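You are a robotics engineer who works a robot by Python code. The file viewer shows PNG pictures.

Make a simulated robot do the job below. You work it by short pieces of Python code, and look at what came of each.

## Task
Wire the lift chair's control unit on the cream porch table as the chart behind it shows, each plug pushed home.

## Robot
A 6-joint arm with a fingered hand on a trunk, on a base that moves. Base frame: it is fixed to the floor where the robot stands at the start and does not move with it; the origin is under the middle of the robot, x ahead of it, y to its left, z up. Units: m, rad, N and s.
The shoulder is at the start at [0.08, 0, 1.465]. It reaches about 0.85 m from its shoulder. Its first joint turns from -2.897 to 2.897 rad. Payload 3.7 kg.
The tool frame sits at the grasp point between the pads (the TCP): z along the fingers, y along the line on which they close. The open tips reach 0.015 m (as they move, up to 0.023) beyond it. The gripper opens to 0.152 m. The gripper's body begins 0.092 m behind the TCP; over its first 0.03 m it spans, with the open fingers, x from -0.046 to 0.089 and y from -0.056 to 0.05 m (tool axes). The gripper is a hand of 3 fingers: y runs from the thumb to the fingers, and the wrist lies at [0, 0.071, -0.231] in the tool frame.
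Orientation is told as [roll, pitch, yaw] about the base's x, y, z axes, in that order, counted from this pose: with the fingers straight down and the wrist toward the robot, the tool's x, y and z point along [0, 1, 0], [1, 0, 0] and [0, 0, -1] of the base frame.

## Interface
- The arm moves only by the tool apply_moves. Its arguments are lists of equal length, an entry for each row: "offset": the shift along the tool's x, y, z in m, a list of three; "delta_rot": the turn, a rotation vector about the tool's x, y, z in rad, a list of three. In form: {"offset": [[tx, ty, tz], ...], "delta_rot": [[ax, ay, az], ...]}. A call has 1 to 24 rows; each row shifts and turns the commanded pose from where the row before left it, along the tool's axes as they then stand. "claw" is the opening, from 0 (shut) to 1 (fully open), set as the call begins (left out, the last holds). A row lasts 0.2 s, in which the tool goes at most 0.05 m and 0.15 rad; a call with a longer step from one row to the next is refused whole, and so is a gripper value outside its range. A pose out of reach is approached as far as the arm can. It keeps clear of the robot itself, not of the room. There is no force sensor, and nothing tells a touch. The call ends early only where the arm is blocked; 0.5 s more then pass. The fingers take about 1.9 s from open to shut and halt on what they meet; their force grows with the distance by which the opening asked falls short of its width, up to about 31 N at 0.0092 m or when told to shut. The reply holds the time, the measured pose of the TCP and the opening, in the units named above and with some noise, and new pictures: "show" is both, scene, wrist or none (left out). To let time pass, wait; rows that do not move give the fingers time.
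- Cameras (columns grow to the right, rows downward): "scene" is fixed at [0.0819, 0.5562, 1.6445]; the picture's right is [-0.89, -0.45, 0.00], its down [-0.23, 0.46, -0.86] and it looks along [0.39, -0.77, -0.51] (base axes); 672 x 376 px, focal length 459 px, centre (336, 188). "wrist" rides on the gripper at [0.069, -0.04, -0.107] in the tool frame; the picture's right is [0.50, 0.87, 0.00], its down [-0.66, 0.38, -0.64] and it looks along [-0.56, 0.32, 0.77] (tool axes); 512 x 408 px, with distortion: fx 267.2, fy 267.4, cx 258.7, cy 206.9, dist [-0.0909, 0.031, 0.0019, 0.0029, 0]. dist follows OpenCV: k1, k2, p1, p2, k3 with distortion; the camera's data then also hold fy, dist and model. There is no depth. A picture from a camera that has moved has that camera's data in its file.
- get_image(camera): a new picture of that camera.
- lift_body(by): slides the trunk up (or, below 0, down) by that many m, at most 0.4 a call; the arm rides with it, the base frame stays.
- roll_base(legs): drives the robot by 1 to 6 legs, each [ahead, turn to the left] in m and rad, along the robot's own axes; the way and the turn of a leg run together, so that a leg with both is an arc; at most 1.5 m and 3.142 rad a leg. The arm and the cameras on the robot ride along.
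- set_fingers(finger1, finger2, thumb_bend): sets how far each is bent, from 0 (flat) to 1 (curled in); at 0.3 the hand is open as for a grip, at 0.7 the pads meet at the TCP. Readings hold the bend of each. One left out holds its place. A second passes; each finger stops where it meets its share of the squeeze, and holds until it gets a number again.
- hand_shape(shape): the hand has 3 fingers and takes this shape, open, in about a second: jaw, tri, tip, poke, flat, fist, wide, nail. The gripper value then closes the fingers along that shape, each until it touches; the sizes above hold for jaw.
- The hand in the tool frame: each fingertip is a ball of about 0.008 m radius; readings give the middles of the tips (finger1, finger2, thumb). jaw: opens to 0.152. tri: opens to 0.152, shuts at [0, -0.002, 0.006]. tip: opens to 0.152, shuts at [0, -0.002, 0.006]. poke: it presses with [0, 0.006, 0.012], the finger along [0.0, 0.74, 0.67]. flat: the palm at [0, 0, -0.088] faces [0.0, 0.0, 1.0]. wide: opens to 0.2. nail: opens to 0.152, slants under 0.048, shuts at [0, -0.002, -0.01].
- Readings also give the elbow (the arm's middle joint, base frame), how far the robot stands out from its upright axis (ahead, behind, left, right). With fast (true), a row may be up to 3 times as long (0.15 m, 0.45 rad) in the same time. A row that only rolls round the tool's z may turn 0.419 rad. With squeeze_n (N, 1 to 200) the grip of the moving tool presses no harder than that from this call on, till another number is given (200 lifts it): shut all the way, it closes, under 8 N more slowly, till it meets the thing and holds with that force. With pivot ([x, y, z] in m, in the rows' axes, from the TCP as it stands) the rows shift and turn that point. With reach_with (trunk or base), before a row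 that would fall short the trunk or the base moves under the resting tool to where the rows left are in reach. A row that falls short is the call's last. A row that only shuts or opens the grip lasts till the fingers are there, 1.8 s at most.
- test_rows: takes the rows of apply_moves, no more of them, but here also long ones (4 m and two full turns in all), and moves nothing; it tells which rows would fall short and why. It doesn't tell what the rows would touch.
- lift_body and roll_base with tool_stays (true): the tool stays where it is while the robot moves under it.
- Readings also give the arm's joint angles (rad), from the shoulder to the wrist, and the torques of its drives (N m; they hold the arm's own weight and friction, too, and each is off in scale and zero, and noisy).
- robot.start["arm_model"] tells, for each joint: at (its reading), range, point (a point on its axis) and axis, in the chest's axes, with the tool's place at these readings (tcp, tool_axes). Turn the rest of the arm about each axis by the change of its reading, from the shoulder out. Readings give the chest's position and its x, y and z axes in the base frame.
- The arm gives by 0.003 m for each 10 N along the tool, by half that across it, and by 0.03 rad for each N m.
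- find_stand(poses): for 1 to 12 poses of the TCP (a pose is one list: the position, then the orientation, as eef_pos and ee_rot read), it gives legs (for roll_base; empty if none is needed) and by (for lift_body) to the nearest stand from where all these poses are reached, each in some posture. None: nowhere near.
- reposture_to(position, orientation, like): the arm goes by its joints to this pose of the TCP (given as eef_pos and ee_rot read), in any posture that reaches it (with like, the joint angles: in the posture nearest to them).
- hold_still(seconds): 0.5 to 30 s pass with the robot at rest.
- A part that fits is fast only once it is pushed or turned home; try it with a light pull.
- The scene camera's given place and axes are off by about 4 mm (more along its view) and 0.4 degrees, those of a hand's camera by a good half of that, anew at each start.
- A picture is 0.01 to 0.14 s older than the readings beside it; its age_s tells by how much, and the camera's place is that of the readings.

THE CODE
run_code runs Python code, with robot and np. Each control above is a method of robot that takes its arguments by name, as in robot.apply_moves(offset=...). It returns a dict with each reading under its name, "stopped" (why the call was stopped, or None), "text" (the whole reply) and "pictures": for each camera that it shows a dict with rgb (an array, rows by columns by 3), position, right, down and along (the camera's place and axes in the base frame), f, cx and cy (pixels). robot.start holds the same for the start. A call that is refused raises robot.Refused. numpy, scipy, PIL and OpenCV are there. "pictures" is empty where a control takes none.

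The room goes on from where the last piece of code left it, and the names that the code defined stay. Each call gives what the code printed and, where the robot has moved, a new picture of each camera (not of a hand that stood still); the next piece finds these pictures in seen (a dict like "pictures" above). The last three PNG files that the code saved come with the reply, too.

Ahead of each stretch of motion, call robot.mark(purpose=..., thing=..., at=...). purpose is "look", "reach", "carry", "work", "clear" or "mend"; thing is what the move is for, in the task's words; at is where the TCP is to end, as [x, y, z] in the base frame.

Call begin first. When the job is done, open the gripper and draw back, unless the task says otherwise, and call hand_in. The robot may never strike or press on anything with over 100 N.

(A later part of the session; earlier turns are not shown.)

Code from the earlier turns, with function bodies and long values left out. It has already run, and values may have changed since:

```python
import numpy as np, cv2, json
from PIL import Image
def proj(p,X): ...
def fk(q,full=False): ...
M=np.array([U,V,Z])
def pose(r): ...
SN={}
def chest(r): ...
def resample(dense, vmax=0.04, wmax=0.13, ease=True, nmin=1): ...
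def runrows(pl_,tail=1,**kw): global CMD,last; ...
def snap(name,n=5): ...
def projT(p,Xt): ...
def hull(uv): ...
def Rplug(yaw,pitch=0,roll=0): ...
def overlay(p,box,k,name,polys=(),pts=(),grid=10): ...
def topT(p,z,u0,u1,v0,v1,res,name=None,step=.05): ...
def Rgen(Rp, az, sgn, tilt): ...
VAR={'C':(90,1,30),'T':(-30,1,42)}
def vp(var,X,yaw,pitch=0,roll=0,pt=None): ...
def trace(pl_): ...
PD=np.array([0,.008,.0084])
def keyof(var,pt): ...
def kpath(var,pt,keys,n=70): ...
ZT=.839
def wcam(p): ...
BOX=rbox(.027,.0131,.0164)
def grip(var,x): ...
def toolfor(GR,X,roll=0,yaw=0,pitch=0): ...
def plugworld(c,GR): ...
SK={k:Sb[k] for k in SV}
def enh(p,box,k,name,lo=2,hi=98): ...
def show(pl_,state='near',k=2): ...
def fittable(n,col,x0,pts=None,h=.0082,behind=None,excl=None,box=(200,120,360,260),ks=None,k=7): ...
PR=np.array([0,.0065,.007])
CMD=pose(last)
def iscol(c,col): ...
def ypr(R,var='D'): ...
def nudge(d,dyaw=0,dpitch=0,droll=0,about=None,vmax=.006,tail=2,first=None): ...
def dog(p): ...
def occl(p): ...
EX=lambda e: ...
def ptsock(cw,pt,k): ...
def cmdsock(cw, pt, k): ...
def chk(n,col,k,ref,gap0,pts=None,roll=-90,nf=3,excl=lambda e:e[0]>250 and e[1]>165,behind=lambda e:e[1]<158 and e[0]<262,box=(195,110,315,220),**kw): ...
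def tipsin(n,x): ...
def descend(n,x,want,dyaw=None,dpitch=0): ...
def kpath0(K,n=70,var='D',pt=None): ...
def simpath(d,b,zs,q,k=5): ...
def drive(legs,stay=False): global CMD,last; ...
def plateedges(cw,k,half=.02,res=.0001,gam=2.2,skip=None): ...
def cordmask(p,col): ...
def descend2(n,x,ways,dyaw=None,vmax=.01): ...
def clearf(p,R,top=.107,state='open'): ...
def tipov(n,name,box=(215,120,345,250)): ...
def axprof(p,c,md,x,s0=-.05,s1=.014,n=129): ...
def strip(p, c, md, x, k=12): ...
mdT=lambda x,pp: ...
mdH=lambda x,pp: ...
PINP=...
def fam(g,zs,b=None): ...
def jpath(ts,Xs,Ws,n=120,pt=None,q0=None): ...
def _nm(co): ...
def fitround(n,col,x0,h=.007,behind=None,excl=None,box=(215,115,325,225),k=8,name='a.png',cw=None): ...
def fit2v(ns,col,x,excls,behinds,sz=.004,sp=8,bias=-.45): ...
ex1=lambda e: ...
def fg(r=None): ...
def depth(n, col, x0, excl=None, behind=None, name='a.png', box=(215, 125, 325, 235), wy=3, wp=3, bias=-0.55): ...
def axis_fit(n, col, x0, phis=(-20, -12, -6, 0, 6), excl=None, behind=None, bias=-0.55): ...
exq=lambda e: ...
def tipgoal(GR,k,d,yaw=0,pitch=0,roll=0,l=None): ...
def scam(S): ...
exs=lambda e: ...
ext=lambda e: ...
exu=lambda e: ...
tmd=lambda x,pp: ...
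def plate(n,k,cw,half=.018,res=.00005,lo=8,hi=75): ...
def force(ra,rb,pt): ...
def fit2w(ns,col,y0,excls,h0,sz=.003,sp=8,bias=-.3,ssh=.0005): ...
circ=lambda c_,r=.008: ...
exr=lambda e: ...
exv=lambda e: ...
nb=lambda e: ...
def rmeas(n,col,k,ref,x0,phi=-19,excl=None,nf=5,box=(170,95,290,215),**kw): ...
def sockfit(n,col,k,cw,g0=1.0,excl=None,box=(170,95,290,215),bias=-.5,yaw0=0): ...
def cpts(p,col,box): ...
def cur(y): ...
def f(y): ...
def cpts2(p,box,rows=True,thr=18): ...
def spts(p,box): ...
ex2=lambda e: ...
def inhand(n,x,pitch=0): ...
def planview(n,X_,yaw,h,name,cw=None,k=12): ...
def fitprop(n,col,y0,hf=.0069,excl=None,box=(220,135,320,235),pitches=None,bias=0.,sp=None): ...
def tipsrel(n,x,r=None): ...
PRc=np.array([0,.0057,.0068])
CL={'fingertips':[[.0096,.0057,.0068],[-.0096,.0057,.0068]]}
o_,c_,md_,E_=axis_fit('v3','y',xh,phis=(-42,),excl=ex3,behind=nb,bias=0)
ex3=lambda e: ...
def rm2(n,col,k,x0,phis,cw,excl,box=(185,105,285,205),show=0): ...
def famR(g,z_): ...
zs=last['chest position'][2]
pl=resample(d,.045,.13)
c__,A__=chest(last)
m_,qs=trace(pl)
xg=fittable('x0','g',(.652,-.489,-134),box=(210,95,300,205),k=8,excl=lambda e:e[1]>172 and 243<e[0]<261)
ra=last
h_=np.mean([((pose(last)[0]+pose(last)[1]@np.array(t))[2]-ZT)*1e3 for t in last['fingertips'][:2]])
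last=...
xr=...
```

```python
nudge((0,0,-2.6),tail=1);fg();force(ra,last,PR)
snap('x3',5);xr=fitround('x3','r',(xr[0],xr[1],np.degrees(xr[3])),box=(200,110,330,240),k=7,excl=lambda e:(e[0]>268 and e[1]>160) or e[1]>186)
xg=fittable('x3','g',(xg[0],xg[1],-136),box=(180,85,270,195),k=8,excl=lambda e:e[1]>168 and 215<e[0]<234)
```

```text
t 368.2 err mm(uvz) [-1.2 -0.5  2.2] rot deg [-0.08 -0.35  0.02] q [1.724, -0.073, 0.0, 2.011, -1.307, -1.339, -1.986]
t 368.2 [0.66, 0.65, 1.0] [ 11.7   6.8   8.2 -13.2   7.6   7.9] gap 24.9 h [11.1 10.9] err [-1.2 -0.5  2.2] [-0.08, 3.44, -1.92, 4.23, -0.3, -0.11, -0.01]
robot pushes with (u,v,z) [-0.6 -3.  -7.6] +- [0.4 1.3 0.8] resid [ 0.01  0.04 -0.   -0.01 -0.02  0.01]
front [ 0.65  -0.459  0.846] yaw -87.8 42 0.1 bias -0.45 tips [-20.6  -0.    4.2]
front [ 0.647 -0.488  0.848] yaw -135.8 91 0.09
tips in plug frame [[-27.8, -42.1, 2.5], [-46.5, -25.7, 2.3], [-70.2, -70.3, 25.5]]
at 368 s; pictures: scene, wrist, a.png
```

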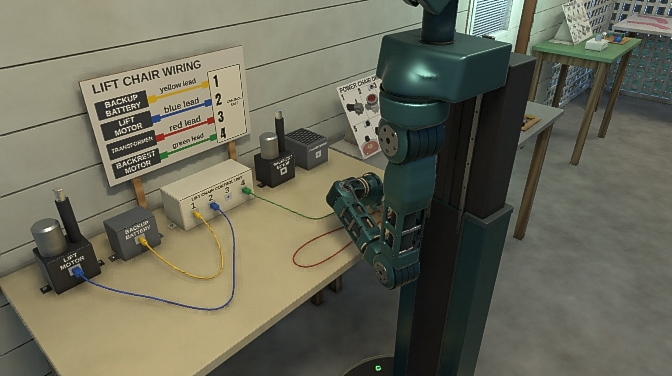

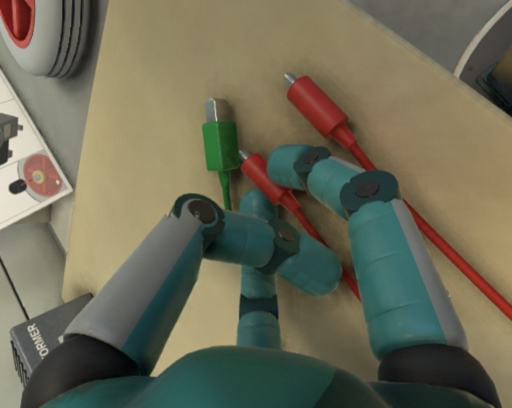

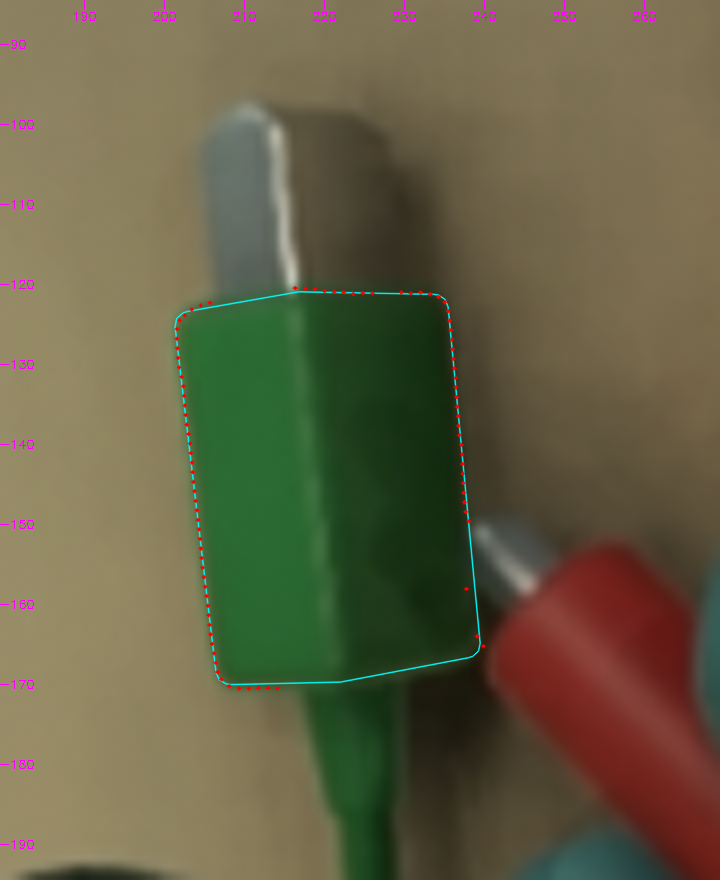

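```python
for y_,pit,ro in((-8,8,0),(-4,8,-10),(-8,4,0),(-10,12,0)): print(y_,pit,ro,[s for s in fam(vp('D',SK['3']+[-.036,0,0],y_,pit,ro,pt=PRc),zs) if s[0]=='R'])
xh=inhand('x3',xr);GRb=grip('D',xh);print(xh[:3]*1e3,np.degrees(xh[3:5]))
Xc=xg[:3]+Rplug(xg[3])@[-.0175,0,0];Xc[2]=ZT+.0164+.007+.002;yw=-87;print(Xc)
g=toolfor(GRb,Xc+Rplug(np.radians(yw))[:,0]*.0195,roll=0,yaw=yw,pitch=0)
k0=keyof('D',PD);CM0=CMD;CMD=g;k1=keyof('D',PD);CMD=CM0;print(k0,k1)
d=kpath('D',PD,[k0+[0,.001,.016,0,0,0],(k0[0]+.002,k0[1]-.006,k1[2]+.006,*k1[3:]),k1+[-.001,.006,.005,0,0,0],k1])
pl=resample(d,.011,.06);show(pl,k=2)
robot.mark(purpose='carry',thing='red plug, onto the green plug as a prop for a firmer grip',at=pl[-1][0].tolist())
runrows(pl,tail=1);fg();snap('x4',5);enh(SN['x4'],(200,110,360,270),6,'c.png')
X4,Rp_=plugworld(wcam(SN['x4']),GRb);print((X4-[0,0,ZT])*1e3,(Xc-X4)@Rp_*1e3)
overlay(SN['x4'],(215,125,335,245),8,'a.png',[hull(proj(c_,md_(xh))),hull(proj(c_,md_(xh,PINP))),hull(projT(wcam(SN['x4']),BOX@Rplug(xg[3]).T+xg[:3]))],[])
```

```text
-8 8 0 ['R- 0.49 [ 1.23  0.24  1.7  -0.69 -0.55 -2.51]']
-4 8 -10 ['R- 0.33 [ 1.2   0.24  1.68 -0.69 -0.53 -2.67]']
-8 4 0 ['R- 0.38 [ 1.24  0.27  1.71 -0.57 -0.64 -2.62]']
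-10 12 0 ['R- 0.73 [ 1.2   0.21  1.67 -0.93 -0.5  -2.27]']
[ 19.574   1.194 -16.069] [ 1.218 -3.149]
[ 0.659 -0.476  0.864]
[  0.65   -0.437   0.847 -89.      3.     -0.   ] [  0.658  -0.475   0.868 -88.22    3.148   0.067]
margin 0.4899591135256167 9
[ 1.72 -0.07  2.   -1.31 -1.34 -1.99] [ 0.65  -0.437  0.847] {'f': 0, 'b': 64, 'c': 111, 'w': 87} {'fing': 9, 'thumb': 9, 'b': 9, 'c': 9, 'w': 9}
[ 1.72 -0.06  2.04 -1.3  -1.35 -2.04] [ 0.65  -0.436  0.86 ] {'f': 13, 'b': 77, 'c': 124, 'w': 100} {'fing': 9, 'thumb': 9, 'b': 9, 'c': 9, 'w': 9}
[ 1.75 -0.04  2.08 -1.27 -1.33 -2.1 ] [ 0.653 -0.445  0.874] {'f': 27, 'b': 90, 'c': 138, 'w': 114} {'fing': 9, 'thumb': 9, 'b': 9, 'c': 9, 'w': 9}
[ 1.81 -0.02  2.04 -1.24 -1.27 -2.11] [ 0.656 -0.464  0.873] {'f': 26, 'b': 90, 'c': 137, 'w': 113} {'fing': 9, 'thumb': 9, 'b': 9, 'c': 9, 'w': 9}
[ 1.85 -0.    2.01 -1.23 -1.24 -2.1 ] [ 0.658 -0.475  0.868] {'f': 21, 'b': 84, 'c': 132, 'w': 108} {'fing': 9, 'thumb': 9, 'b': 9, 'c': 9, 'w': 9}
[ 1.85 -0.    2.01 -1.23 -1.24 -2.1 ] [ 0.658 -0.475  0.868] {'f': 21, 'b': 84, 'c': 132, 'w': 108} {'fing': 9, 'thumb': 9, 'b': 9, 'c': 9, 'w': 9}
max dq [0.03  0.014 0.    0.028 0.019 0.026 0.037]
t 370.2 err mm(uvz) [-0.5 -2.6  1.3] rot deg [ 0.19 -0.14 -0.08] q [1.852, -0.005, 0.0, 2.012, -1.218, -1.239, -2.101]
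t 370.2 [0.66, 0.65, 1.0] [ 13.3   7.2   7.8 -14.4   7.1   8.3] gap 27.7 h [31.  30.8] err [-0.5 -2.6  1.3] [-0.97, 7.25, -1.89, 6.59, -1.19, 0.42, -0.01]
[ 658.829 -498.654   26.623] [-22.257   1.472  -1.298]
at 370 s; pictures: scene, wrist, c.png, a.png
```

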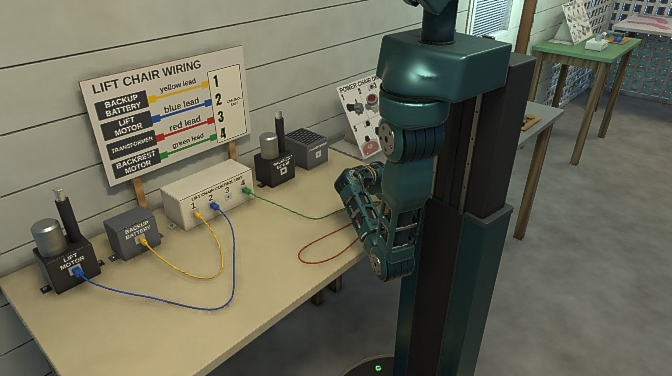

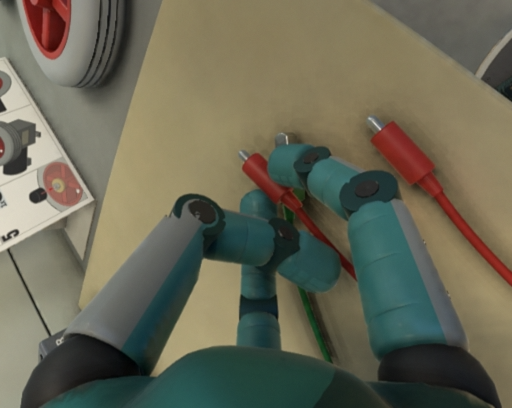

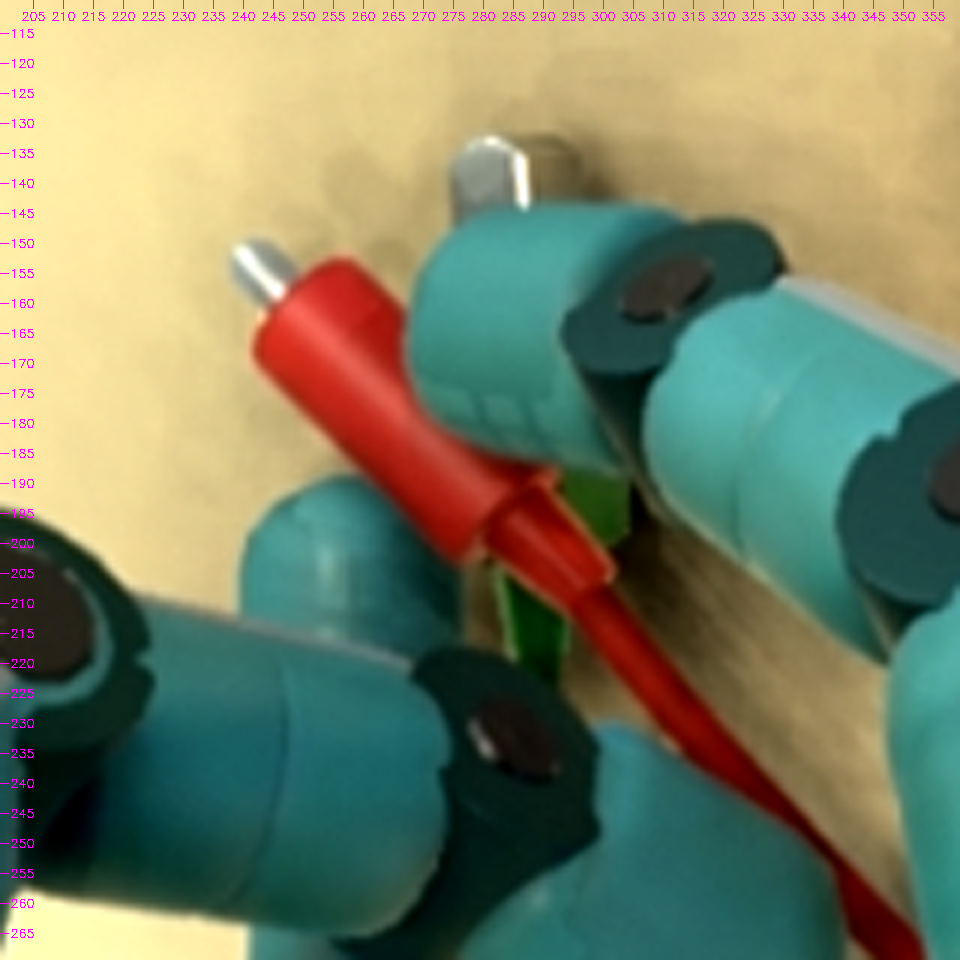

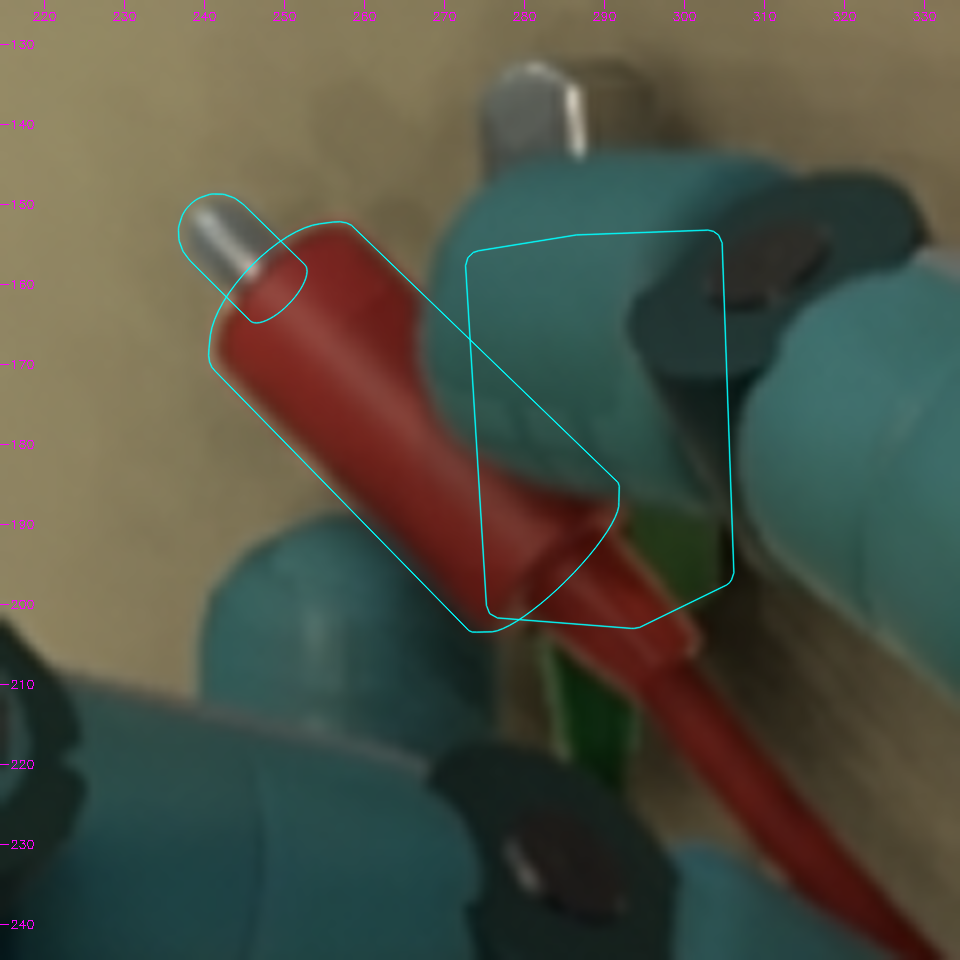

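```python
ra=last
nudge((.6,.8,-2.8),vmax=.002,tail=0);last=robot.apply_moves(offset=[[0,0,0]],delta_rot=[[0,0,0]],squeeze_n=16);fg();force(ra,last,PR);snap('x5',4)
X5,Rp_=plugworld(wcam(SN['x5']),GRb);print((X5-[0,0,ZT])*1e3,(Xc-X5)@Rp_*1e3)
overlay(SN['x5'],(215,125,335,245),8,'a.png',[hull(proj(c_,md_(xh))),hull(proj(c_,md_(xh,PINP))),hull(projT(wcam(SN['x5']),BOX@Rplug(xg[3]).T+xg[:3]))],[])
```

```text
t 370.9 err mm(uvz) [-1.1 -1.6  2.1] rot deg [ 0.18 -0.06 -0.21] q [1.847, -0.003, 0.0, 2.005, -1.225, -1.239, -2.093]
t 371.6 [0.66, 0.65, 1.0] [ 12.1   7.4   8.2 -14.4   7.1   8.3] gap 26.5 h [28.5 28.7] err [-0.8 -1.5  2. ] [-0.64, 5.91, -1.86, 5.76, -0.61, 0.19, 0.03]
robot pushes with (u,v,z) [ 0.3 -0.6 -3.2] +- [0.4 1.2 0.8] resid [ 0.28 -0.33  0.24  0.07  0.01  0.01]
[ 659.674 -496.763   23.559] [-20.419   0.531   1.8  ]
at 372 s; pictures: scene, wrist, a.png
```

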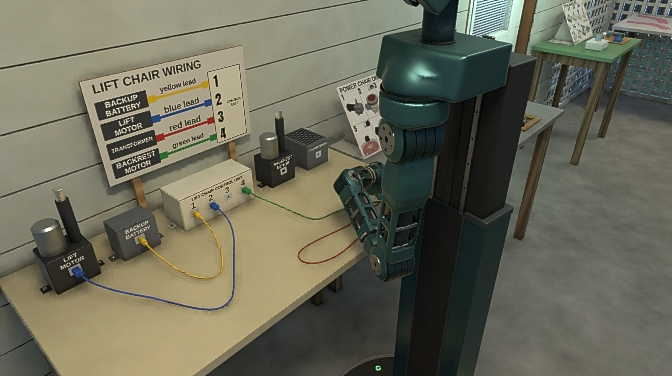

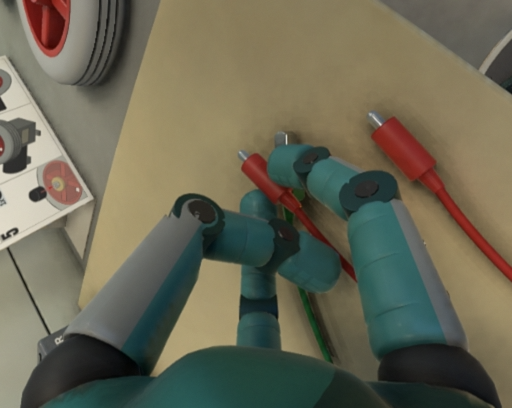

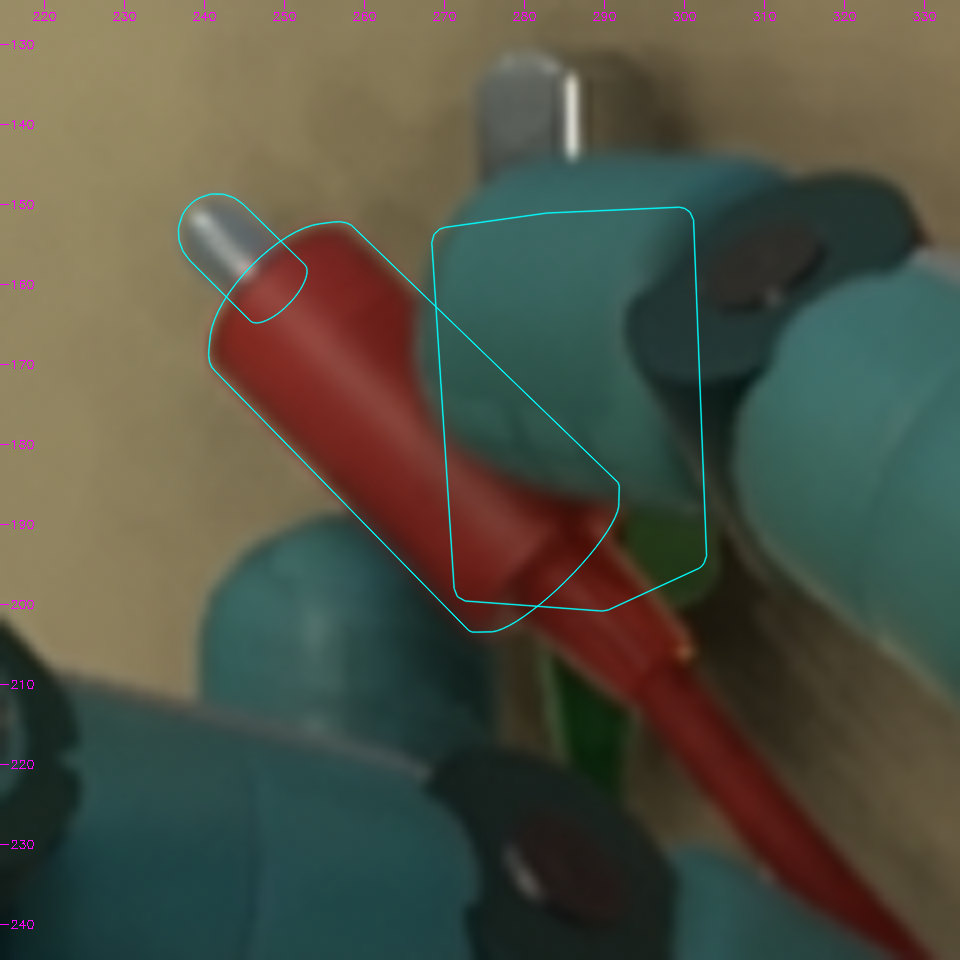

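```python
nudge((0,0,1.3),tail=0)
last=robot.set_fingers(finger1=.63,finger2=.63);fg();force(ra,last,PR);snap('x6',6)
enh(SN['x6'],(200,110,360,270),6,'c.png')
xp=fitprop('x6','r',(X5[0],X5[1],-87,0),hf=.0234,excl=lambda e:(e[0]>276 and e[1]<192) or e[0]>280 and e[1]>195,bias=-.45,sp=1.5,box=(220,130,320,230))
```

```text
t 372.1 err mm(uvz) [-0.9 -1.5  0.3] rot deg [ 0.18 -0.1  -0.17] q [1.845, -0.005, 0.0, 2.011, -1.223, -1.243, -2.096]
t 373.3 [0.63, 0.63, 1.0] [ 17.9  10.4   8.2 -17.8  10.3   7.4] gap 35.7 h [25.6 26.4] err [-1.2 -1.6 -0.2] [-0.55, 6.71, -1.9, 6.56, -1.13, 0.47, 0.02]
robot pushes with (u,v,z) [ 0.2 -1.1 -0.8] +- [0.4 1.2 0.8] resid [ 0.19 -0.49  0.2   0.03  0.03  0.01]
front [ 0.659 -0.494  0.862] yaw,pitch [-85.3   0.3] 64 1.05
tips [[-20.8, -17.3, 2.6], [-19.3, 18.4, 3.4]]
at 373 s; pictures: scene, wrist, c.png, a.png
```

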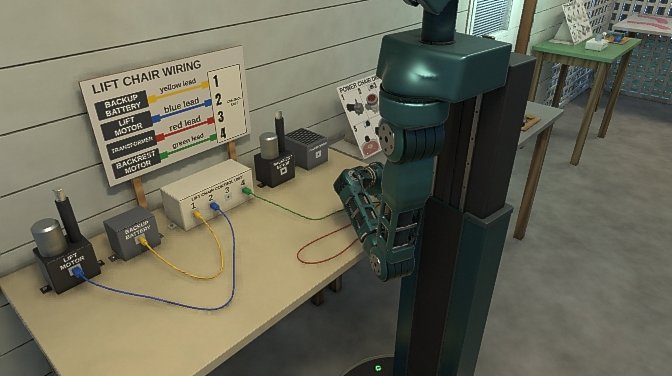

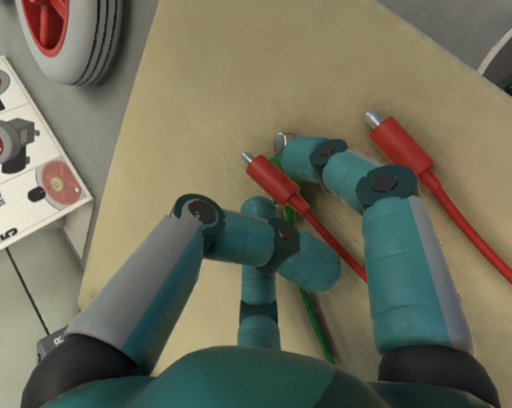

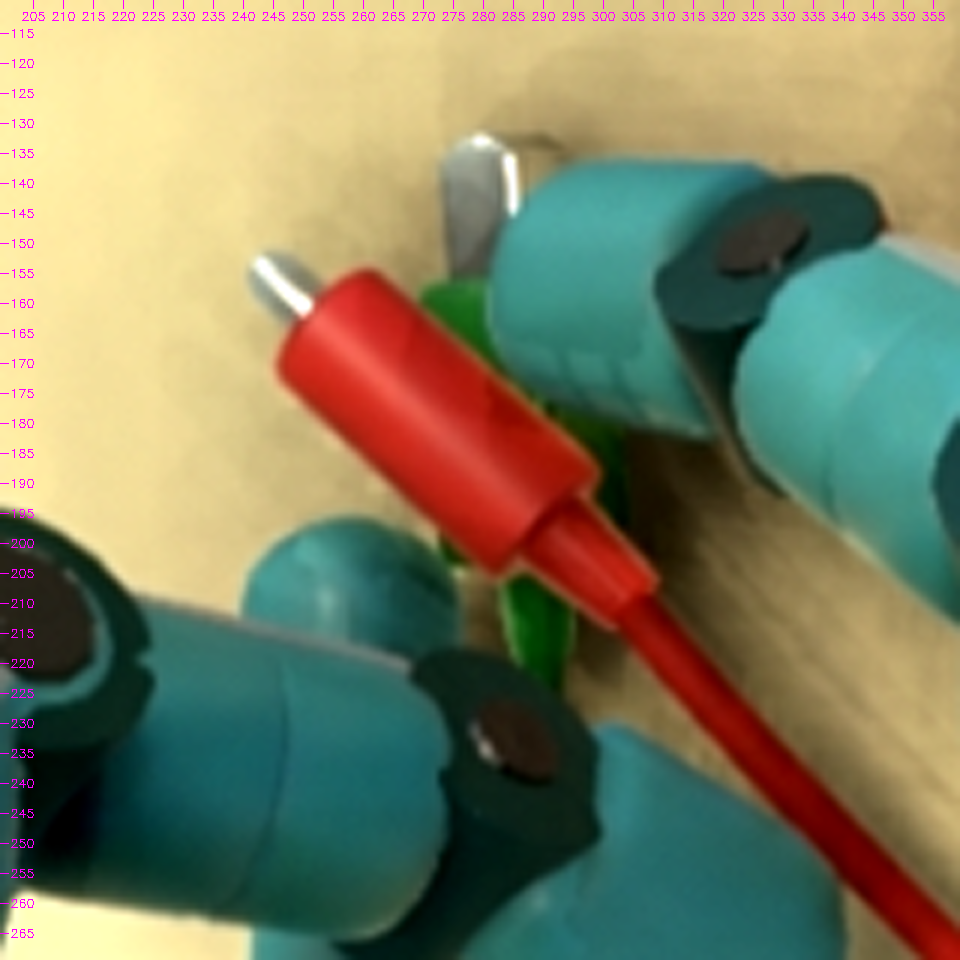

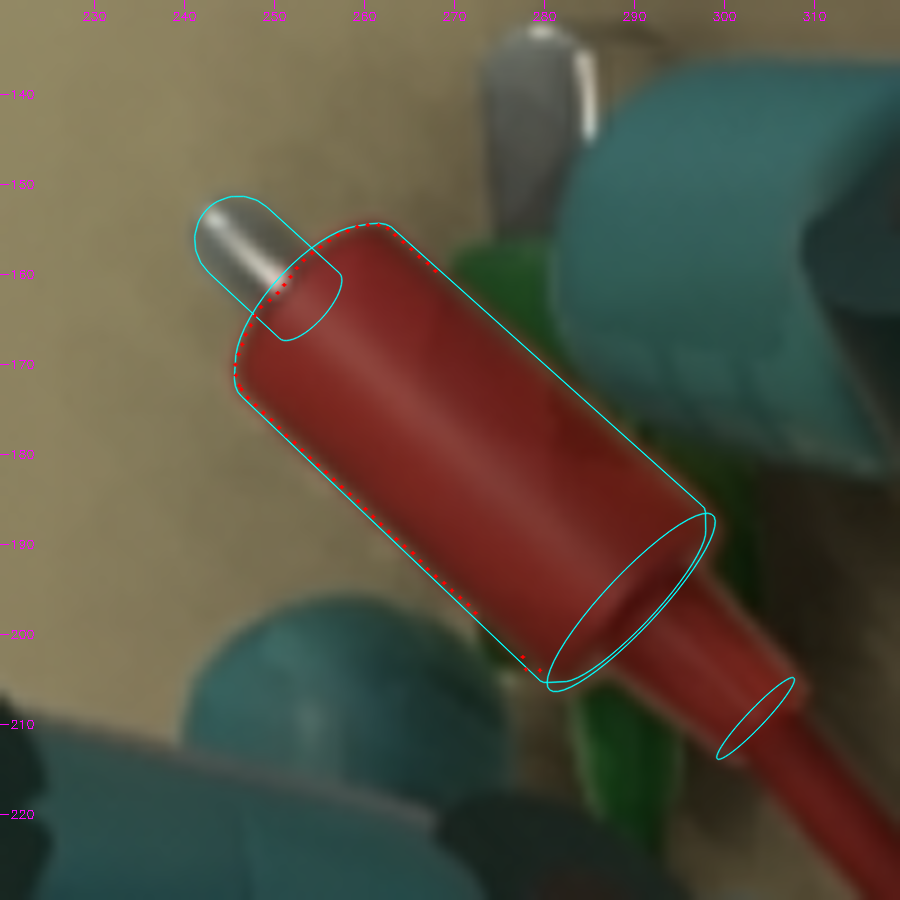

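```python
Xr=xp[:3]+Rplug(xp[3],xp[4])@[-.0393,0,.0006];print((Xr-[0,0,ZT])*1e3)
k0=keyof('D',PRc)
robot.mark(purpose='reach',thing='red plug, behind its shoulder',at=vp('D',Xr,-96,8,0,pt=PRc)[0].tolist())
d=kpath('D',PRc,[(*(k0[:3]*.7+Xr*.3+[0,0,.0025]),-90,4.5,0),(*(Xr+[0.0005,0,.0045]),-96,8,0)])
pl=resample(d,.006,.05);tps=np.array(last['fingertips'])[:2]
for p_,R_ in pl:
    W_=(tps@R_.T+p_)@M.T;print(np.round((W_-xp[:3])@Rplug(xp[3])*1e3+[0,0,23.4],1).tolist())
runrows(pl,tail=0);last=robot.set_fingers(finger1=.657,finger2=.657);fg();snap('x7',6)
xp2=fitprop('x7','r',(xp[0],xp[1],-85.3,0),hf=.0234,excl=lambda e:e[0]>255 and e[1]>160,bias=-.45,sp=1,box=(195,115,305,225))
print(tipsrel('x7',xp2,CL),tipsrel('x7',xp,CL));enh(SN['x7'],(190,110,340,260),6,'c.png')
```

```text
[ 655.741 -454.748   23.786]
[[-22.5, -16.2, 25.8], [-21.2, 19.5, 26.5]]
[[-25.2, -16.3, 26.2], [-23.5, 19.3, 26.9]]
[[-30.8, -16.6, 26.4], [-28.0, 19.0, 27.0]]
[[-37.0, -16.7, 25.9], [-32.9, 18.7, 26.5]]
[[-42.4, -16.7, 24.8], [-36.9, 18.6, 25.4]]
[[-44.8, -16.7, 23.9], [-38.7, 18.5, 24.6]]
t 374.6 err mm(uvz) [ 0.2 -1.1  0.2] rot deg [-0.07 -0.07 -0.02] q [1.717, 0.019, 0.0, 1.901, -1.44, -1.419, -1.932]
t 375.7 [0.65, 0.65, 1.0] [ 15.5   9.    5.7 -14.5   9.3   5. ] gap 30.0 h [26.8 27.2] err [ 0.3 -1.3  0.2] [-0.67, 6.84, -1.98, 6.45, -1.24, 0.31, 0.0]
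front [ 0.659 -0.494  0.862] yaw,pitch [-85.1   0. ] 64 0.85
tips [[-44.1, -14.7, 3.6], [-39.2, 15.0, 4.0]]
[[-40.0, -9.4, 5.2], [-36.4, 9.4, 5.3]] [[-39.7, -9.9, 5.5], [-36.1, 9.0, 5.5]]
at 376 s; pictures: scene, wrist, a.png, c.png
```

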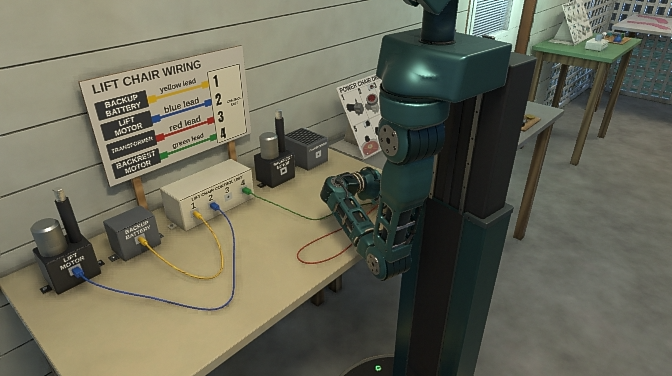

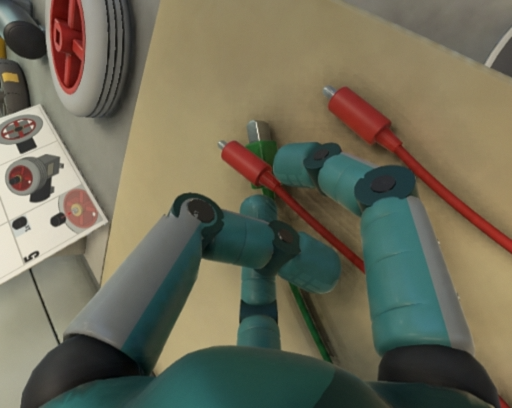

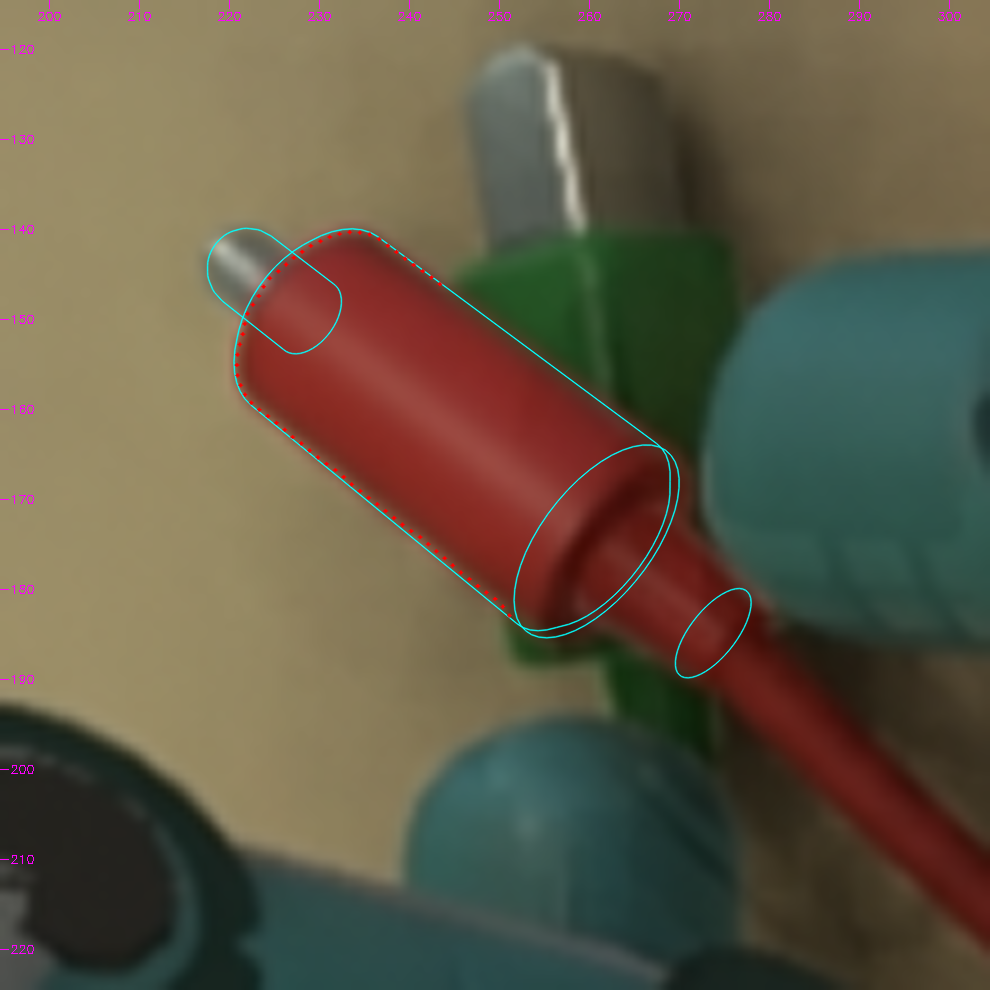

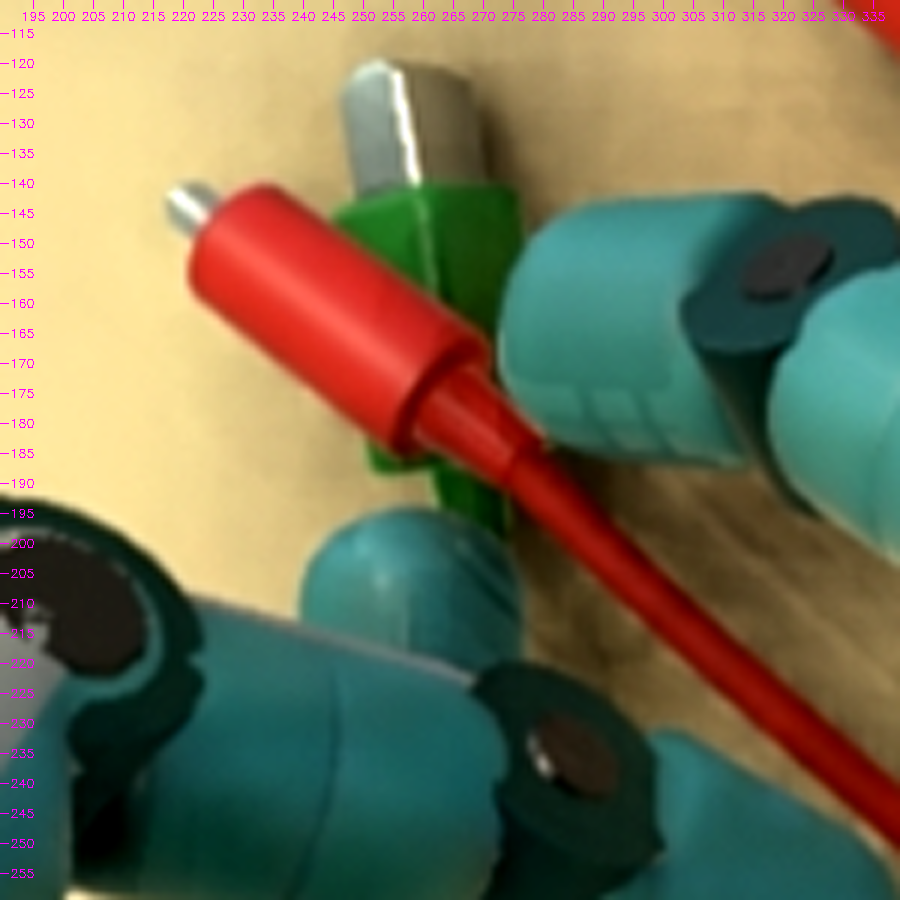

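```python
ra=last
dd=Rplug(np.radians(-85))@[-1.2,0,0]+[0,0,-4.9]
nudge(dd,first=dd*[1,1,.5],vmax=.004,tail=1);fg();force(ra,last,PR);snap('x8',6)
xp3=fitprop('x8','r',(xp2[0],xp2[1],-85.3,0),hf=.0234,excl=lambda e:e[0]>250 and e[1]>160,bias=-.45,sp=1,box=(195,115,305,225))
print(tipsrel('x8',xp3,CL),tipsrel('x8',xp2,CL))
```

```text
t 376.4 err mm(uvz) [-1.9 -1.4 -0.3] rot deg [ 0.03 -0.16  0.06] q [1.716, 0.012, 0.0, 1.885, -1.442, -1.417, -1.911]
t 376.4 [0.65, 0.65, 1.0] [ 15.5   9.    5.7 -14.5   9.3   5. ] gap 30.0 h [21.4 21.8] err [-1.9 -1.4 -0.3] [-0.4, 6.64, -1.89, 6.61, -1.22, 0.31, -0.03]
robot pushes with (u,v,z) [-0.2 -0.3 -0. ] +- [0.4 1.2 0.7] resid [ 0.13 -0.14  0.18  0.06  0.03 -0.01]
front [ 0.658 -0.495  0.862] yaw,pitch [-85.2   0. ] 67 1.32
tips [[-46.1, -16.1, -1.7], [-41.3, 13.5, -1.3]]
[[-42.0, -10.8, -0.1], [-38.5, 8.0, -0.0]] [[-41.1, -11.0, -0.1], [-37.5, 7.9, -0.0]]
at 376 s; pictures: scene, wrist, a.png
```

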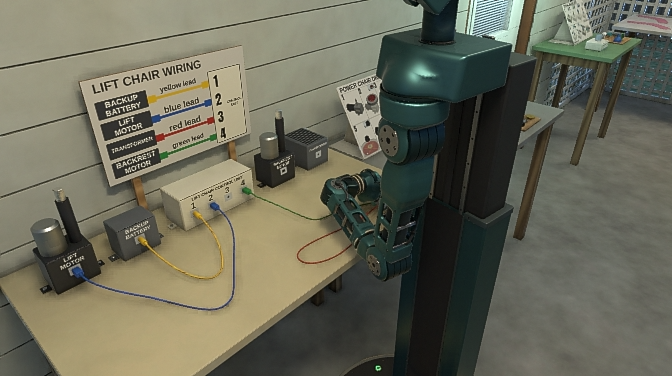

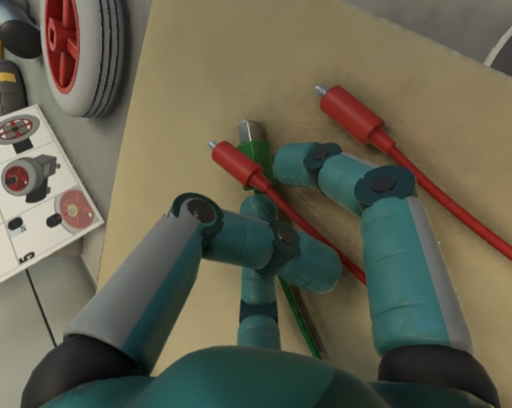

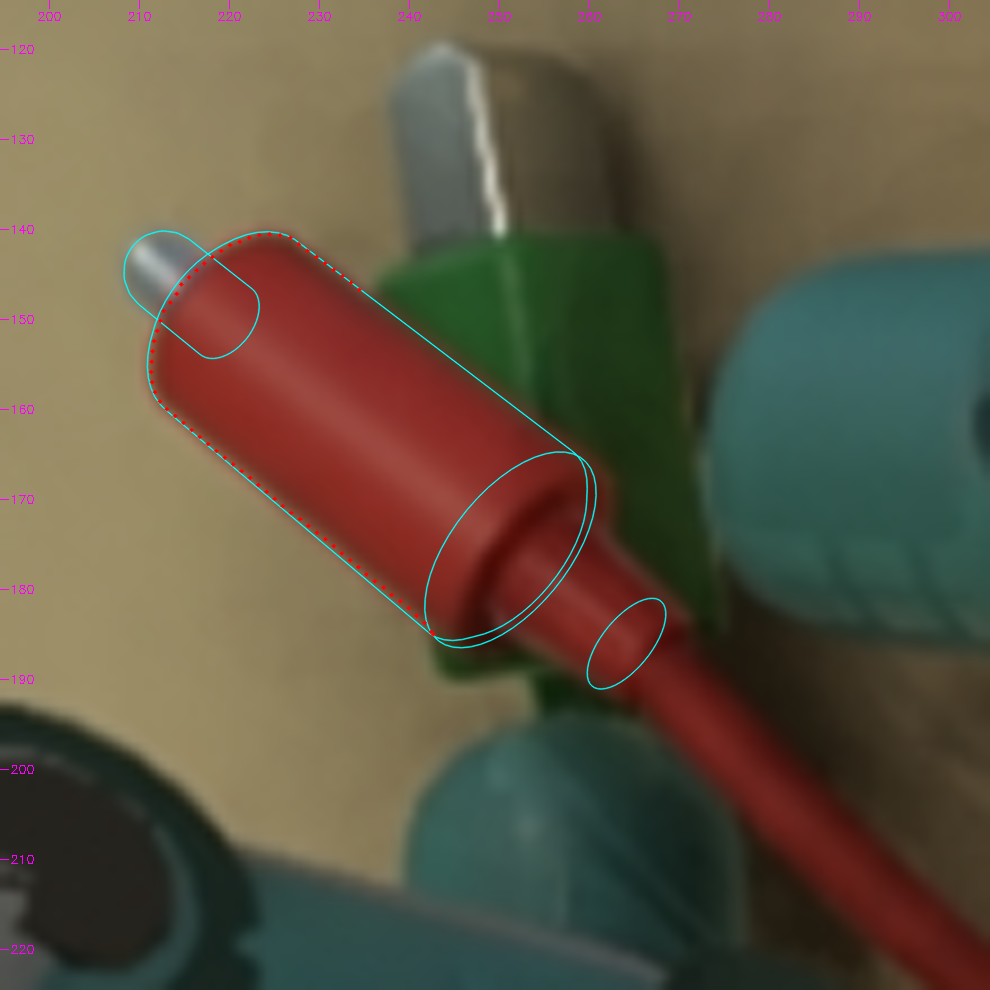

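```python
last=robot.set_fingers(finger1=.715,finger2=.715);fg();force(ra,last,PR);snap('x9',6);enh(SN['x9'],(190,110,340,260),6,'c.png')
xp4=fitprop('x9','r',(xp3[0]-.003,xp3[1],-90,0),hf=.0234,excl=lambda e:e[0]>248 and e[1]>155,bias=-.45,sp=1,box=(195,105,305,215))
print(tipsrel('x9',xp4,CL));xh=inhand('x9',xp4,xp4[4]);print(xh[:3]*1e3,np.degrees(xh[3:5]))
def phiof(x): return np.degrees(np.arcsin(Rplug(x[3],x[4])[:,0]@(lambda v:v/np.linalg.norm(v))(Rgen(np.eye(3),*VAR['D'])@c_['position']-x[:3])))
print(phiof(xh));Image.fromarray(strip(SN['x9'],c_,md_,xh,14)).save('b.png')
```

```text
t 377.6 [0.69, 0.69, 1.0] [ 8.7  5.2  6.7 -9.   4.5  7.2] gap 17.7 h [23.5 23.7] err [-2.  -1.4 -0.3] [-0.54, 6.99, -1.86, 6.39, -1.29, 0.3, 0.01]
robot pushes with (u,v,z) [-0.  -0.5 -0.1] +- [0.4 1.2 0.7] resid [-0.01  0.13 -0.04 -0.01 -0.03  0.01]
front [ 0.654 -0.497  0.862] yaw,pitch [-92.3   0.1] 71 2.06
tips [[-41.7, -10.8, 0.5], [-39.8, 6.8, 0.7]]
[[-42.1, -11.7, 0.0], [-40.9, 7.5, 0.1]]
[ 40.552   4.65  -14.533] [ 3.582 -7.801]
-36.28937053167584
sin tilt 0.526
at 378 s; pictures: scene, wrist, c.png, a.png, b.png
```

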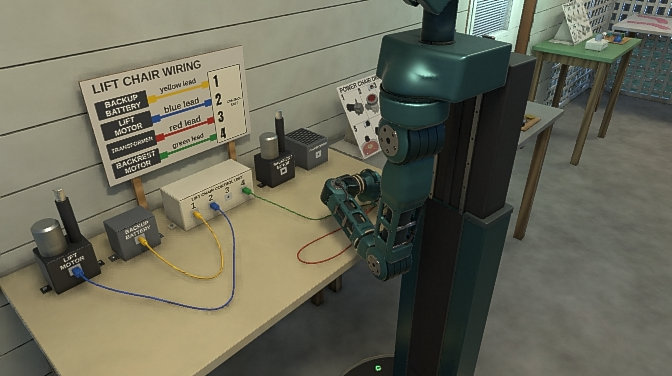

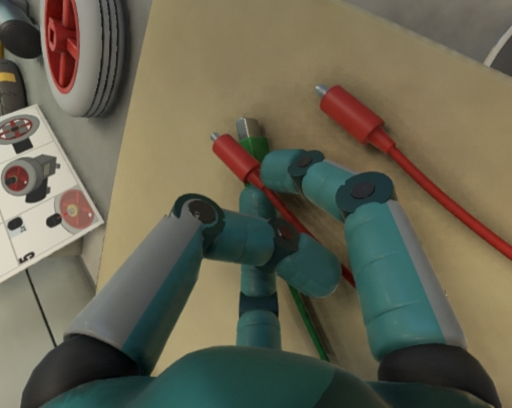

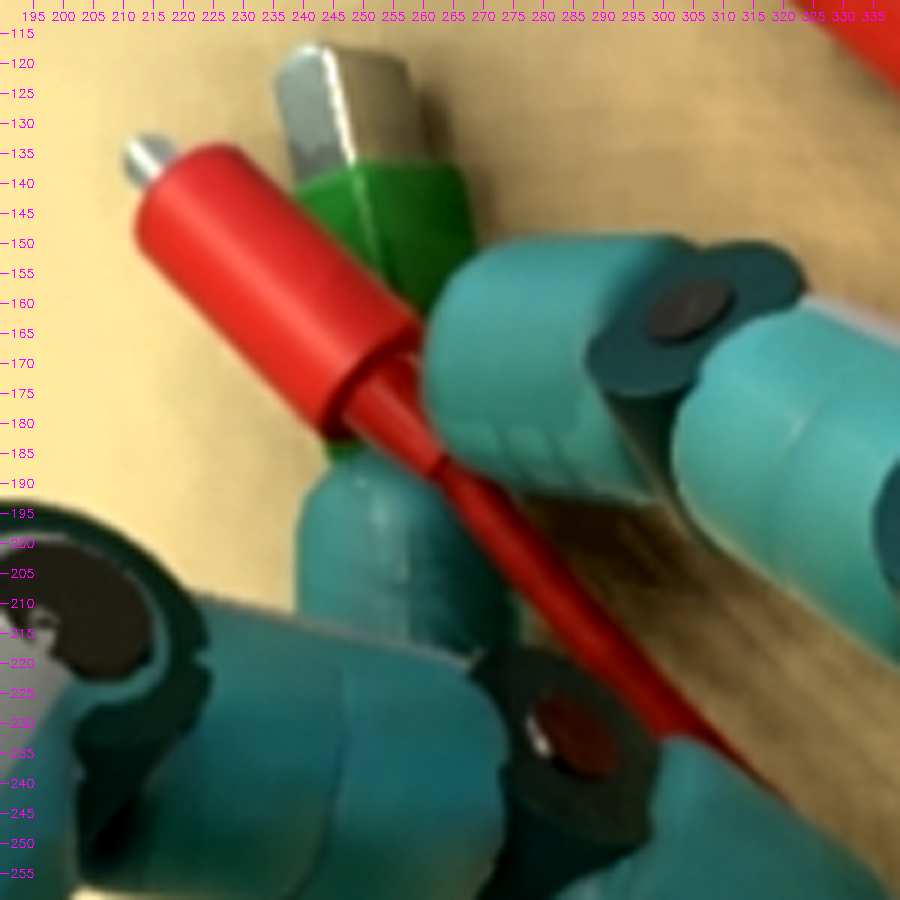

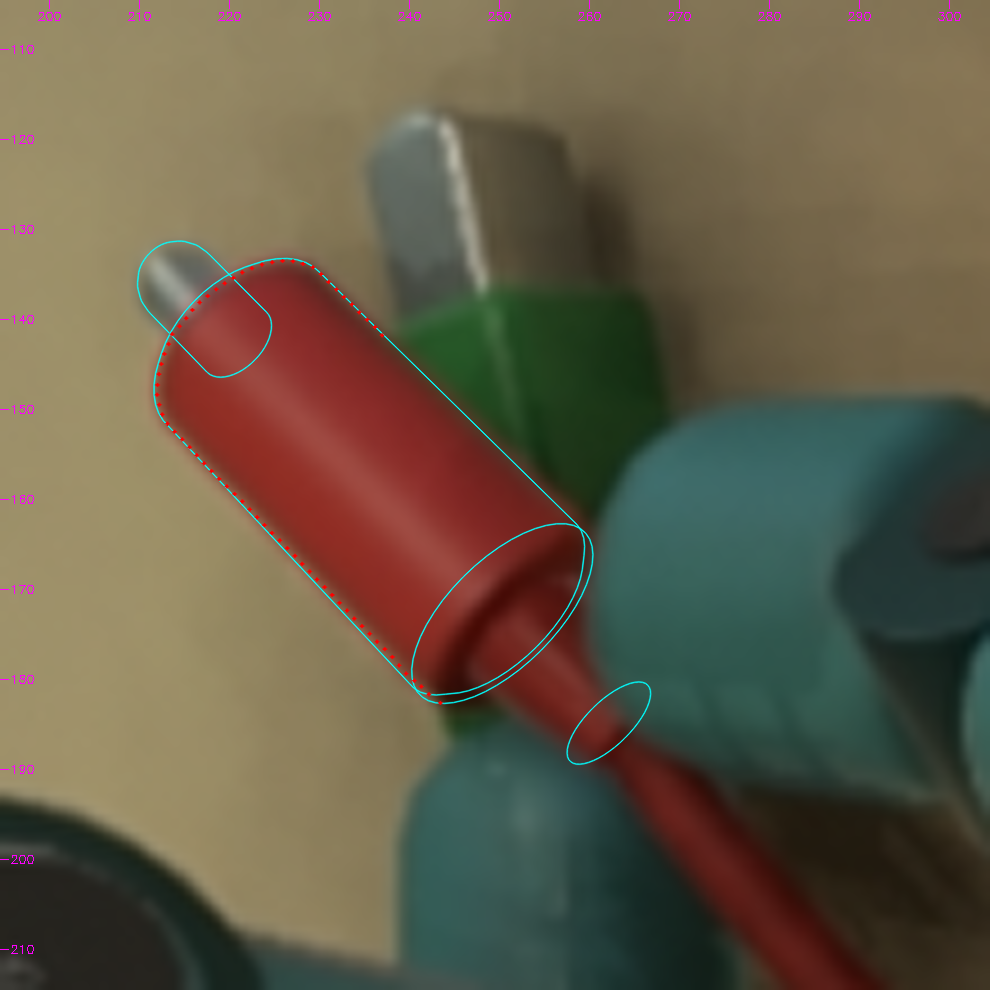

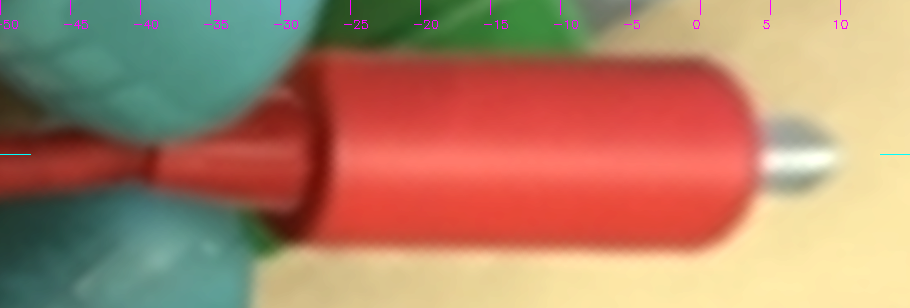

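```python
ex4=lambda e:e[0]>246 and e[1]>153
o_,c_,md_,E_=axis_fit('x9','r',xh,phis=(-40,-36,-32),excl=ex4,behind=nb,bias=-.45);xh=o_[-36];GR=grip('D',xh)
g=tipgoal(GR,'3',(-12,0,1),roll=-8);print(ypr(g[1]),fam(g,zs),fam(tipgoal(GR,'3',(24,0,0),roll=-8),zs))
k0=keyof('D',PD);CM0=CMD;CMD=g;k1=keyof('D',PD);CMD=CM0;print(k0,k1)
d=kpath('D',PD,[k0+[.002,0,.02,1,0,0],(.70,-.445,.915,-84,8,0),(.78,-.40,.935,-66,8,-1),(.86,-.31,.94,-44,8,-3),(.91,-.20,.935,-22,8,-6),(k1[0]-.008,k1[1]-.015,.908,k1[3]-4,k1[4],k1[5]),k1],n=120)
pl=resample(d,.035,.11);show(pl,k=2)
```

```text
-40 cost 1.08 front [ 39.5   4.  -13.4] tip [ 48.7   4.9 -15.1] yaw,pitch [  5.9 -10.9] skew -8.5 tips [[-40.7, -8.6, -2.8], [-38.1, 9.0, -2.3]] pin shows 2.7
-36 cost 0.19 front [ 38.5   2.8 -11.3] tip [ 47.8   3.4 -12.5] yaw,pitch [ 4.  -7.2] skew -6.7 tips [[-39.2, -8.8, -2.1], [-37.1, 8.8, -1.8]] pin shows 3.5
-32 cost 0.62 front [37.5  1.6 -9.2] tip [46.9  1.9 -9.8] yaw,pitch [ 2.1 -3.6] skew -4.9 tips [[-37.8, -8.9, -1.6], [-36.3, 8.8, -1.5]] pin shows 4.3
[-3.   7.7 -7.5] ['L+ 0.32 [1.21 0.17 1.79 2.54 0.54 0.42]', 'R- 0.28 [ 1.21  0.17  1.79 -0.6  -0.54 -2.72]'] ['L+ 0.33 [1.23 0.27 1.64 2.53 0.5  0.44]', 'R- 0.30 [ 1.23  0.27  1.64 -0.61 -0.5  -2.7 ]']
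[  0.656  -0.453   0.86  -96.      8.      0.   ] [ 0.943 -0.112  0.885 -3.004  7.713 -7.543]
margin 0.280867467158906 18
[ 1.7   0.02  1.88 -1.45 -1.43 -1.91] [ 0.656 -0.453  0.86 ] {'f': 13, 'b': 69, 'c': 120, 'w': 91} {'fing': 9, 'thumb': 9, 'b': 9, 'c': 9, 'w': 9}
[ 1.7   0.04  2.01 -1.39 -1.38 -2.08] [ 0.673 -0.451  0.9  ] {'f': 53, 'b': 109, 'c': 160, 'w': 131} {'fing': 9, 'thumb': 9, 'b': 9, 'c': 9, 'w': 9}
[ 1.65  0.07  2.07 -1.27 -1.25 -2.21] [ 0.725 -0.435  0.924] {'f': 77, 'b': 134, 'c': 184, 'w': 156} {'fing': 9, 'thumb': 9, 'b': 9, 'c': 9, 'w': 9}
[ 1.57  0.11  2.06 -1.17 -1.16 -2.3 ] [ 0.781 -0.4    0.935] {'f': 87, 'b': 144, 'c': 197, 'w': 167} {'fing': 9, 'thumb': 9, 'b': 9, 'c': 9, 'w': 9}
[ 1.49  0.14  2.05 -1.07 -1.07 -2.38] [ 0.829 -0.353  0.939] {'f': 91, 'b': 148, 'c': 202, 'w': 171} {'fing': 9, 'thumb': 9, 'b': 9, 'c': 9, 'w': 9}
[ 1.4   0.16  2.03 -0.96 -0.98 -2.46] [ 0.868 -0.297  0.94 ] {'f': 91, 'b': 148, 'c': 204, 'w': 172} {'fing': 9, 'thumb': 9, 'b': 9, 'c': 9, 'w': 9}
[ 1.31  0.16  2.   -0.86 -0.9  -2.55] [ 0.896 -0.235  0.938] {'f': 88, 'b': 145, 'c': 204, 'w': 169} {'fing': 9, 'thumb': 9, 'b': 9, 'c': 9, 'w': 9}
[ 1.24  0.17  1.95 -0.74 -0.79 -2.65] [ 0.92  -0.172  0.929] {'f': 79, 'b': 136, 'c': 197, 'w': 161} {'fing': 9, 'thumb': 9, 'b': 9, 'c': 9, 'w': 9}
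[ 1.21  0.17  1.83 -0.61 -0.6  -2.72] [ 0.939 -0.119  0.898] {'f': 47, 'b': 104, 'c': 167, 'w': 130} {'fing': 9, 'thumb': 9, 'b': 9, 'c': 9, 'w': 9}
[ 1.21  0.17  1.78 -0.6  -0.54 -2.72] [ 0.943 -0.112  0.885] {'f': 34, 'b': 91, 'c': 154, 'w': 116} {'fing': 9, 'thumb': 9, 'b': 9, 'c': 9, 'w': 9}
max dq [0.045 0.022 0.    0.08  0.065 0.104 0.105]
at 378 s; pictures: none, as the robot has not moved
```

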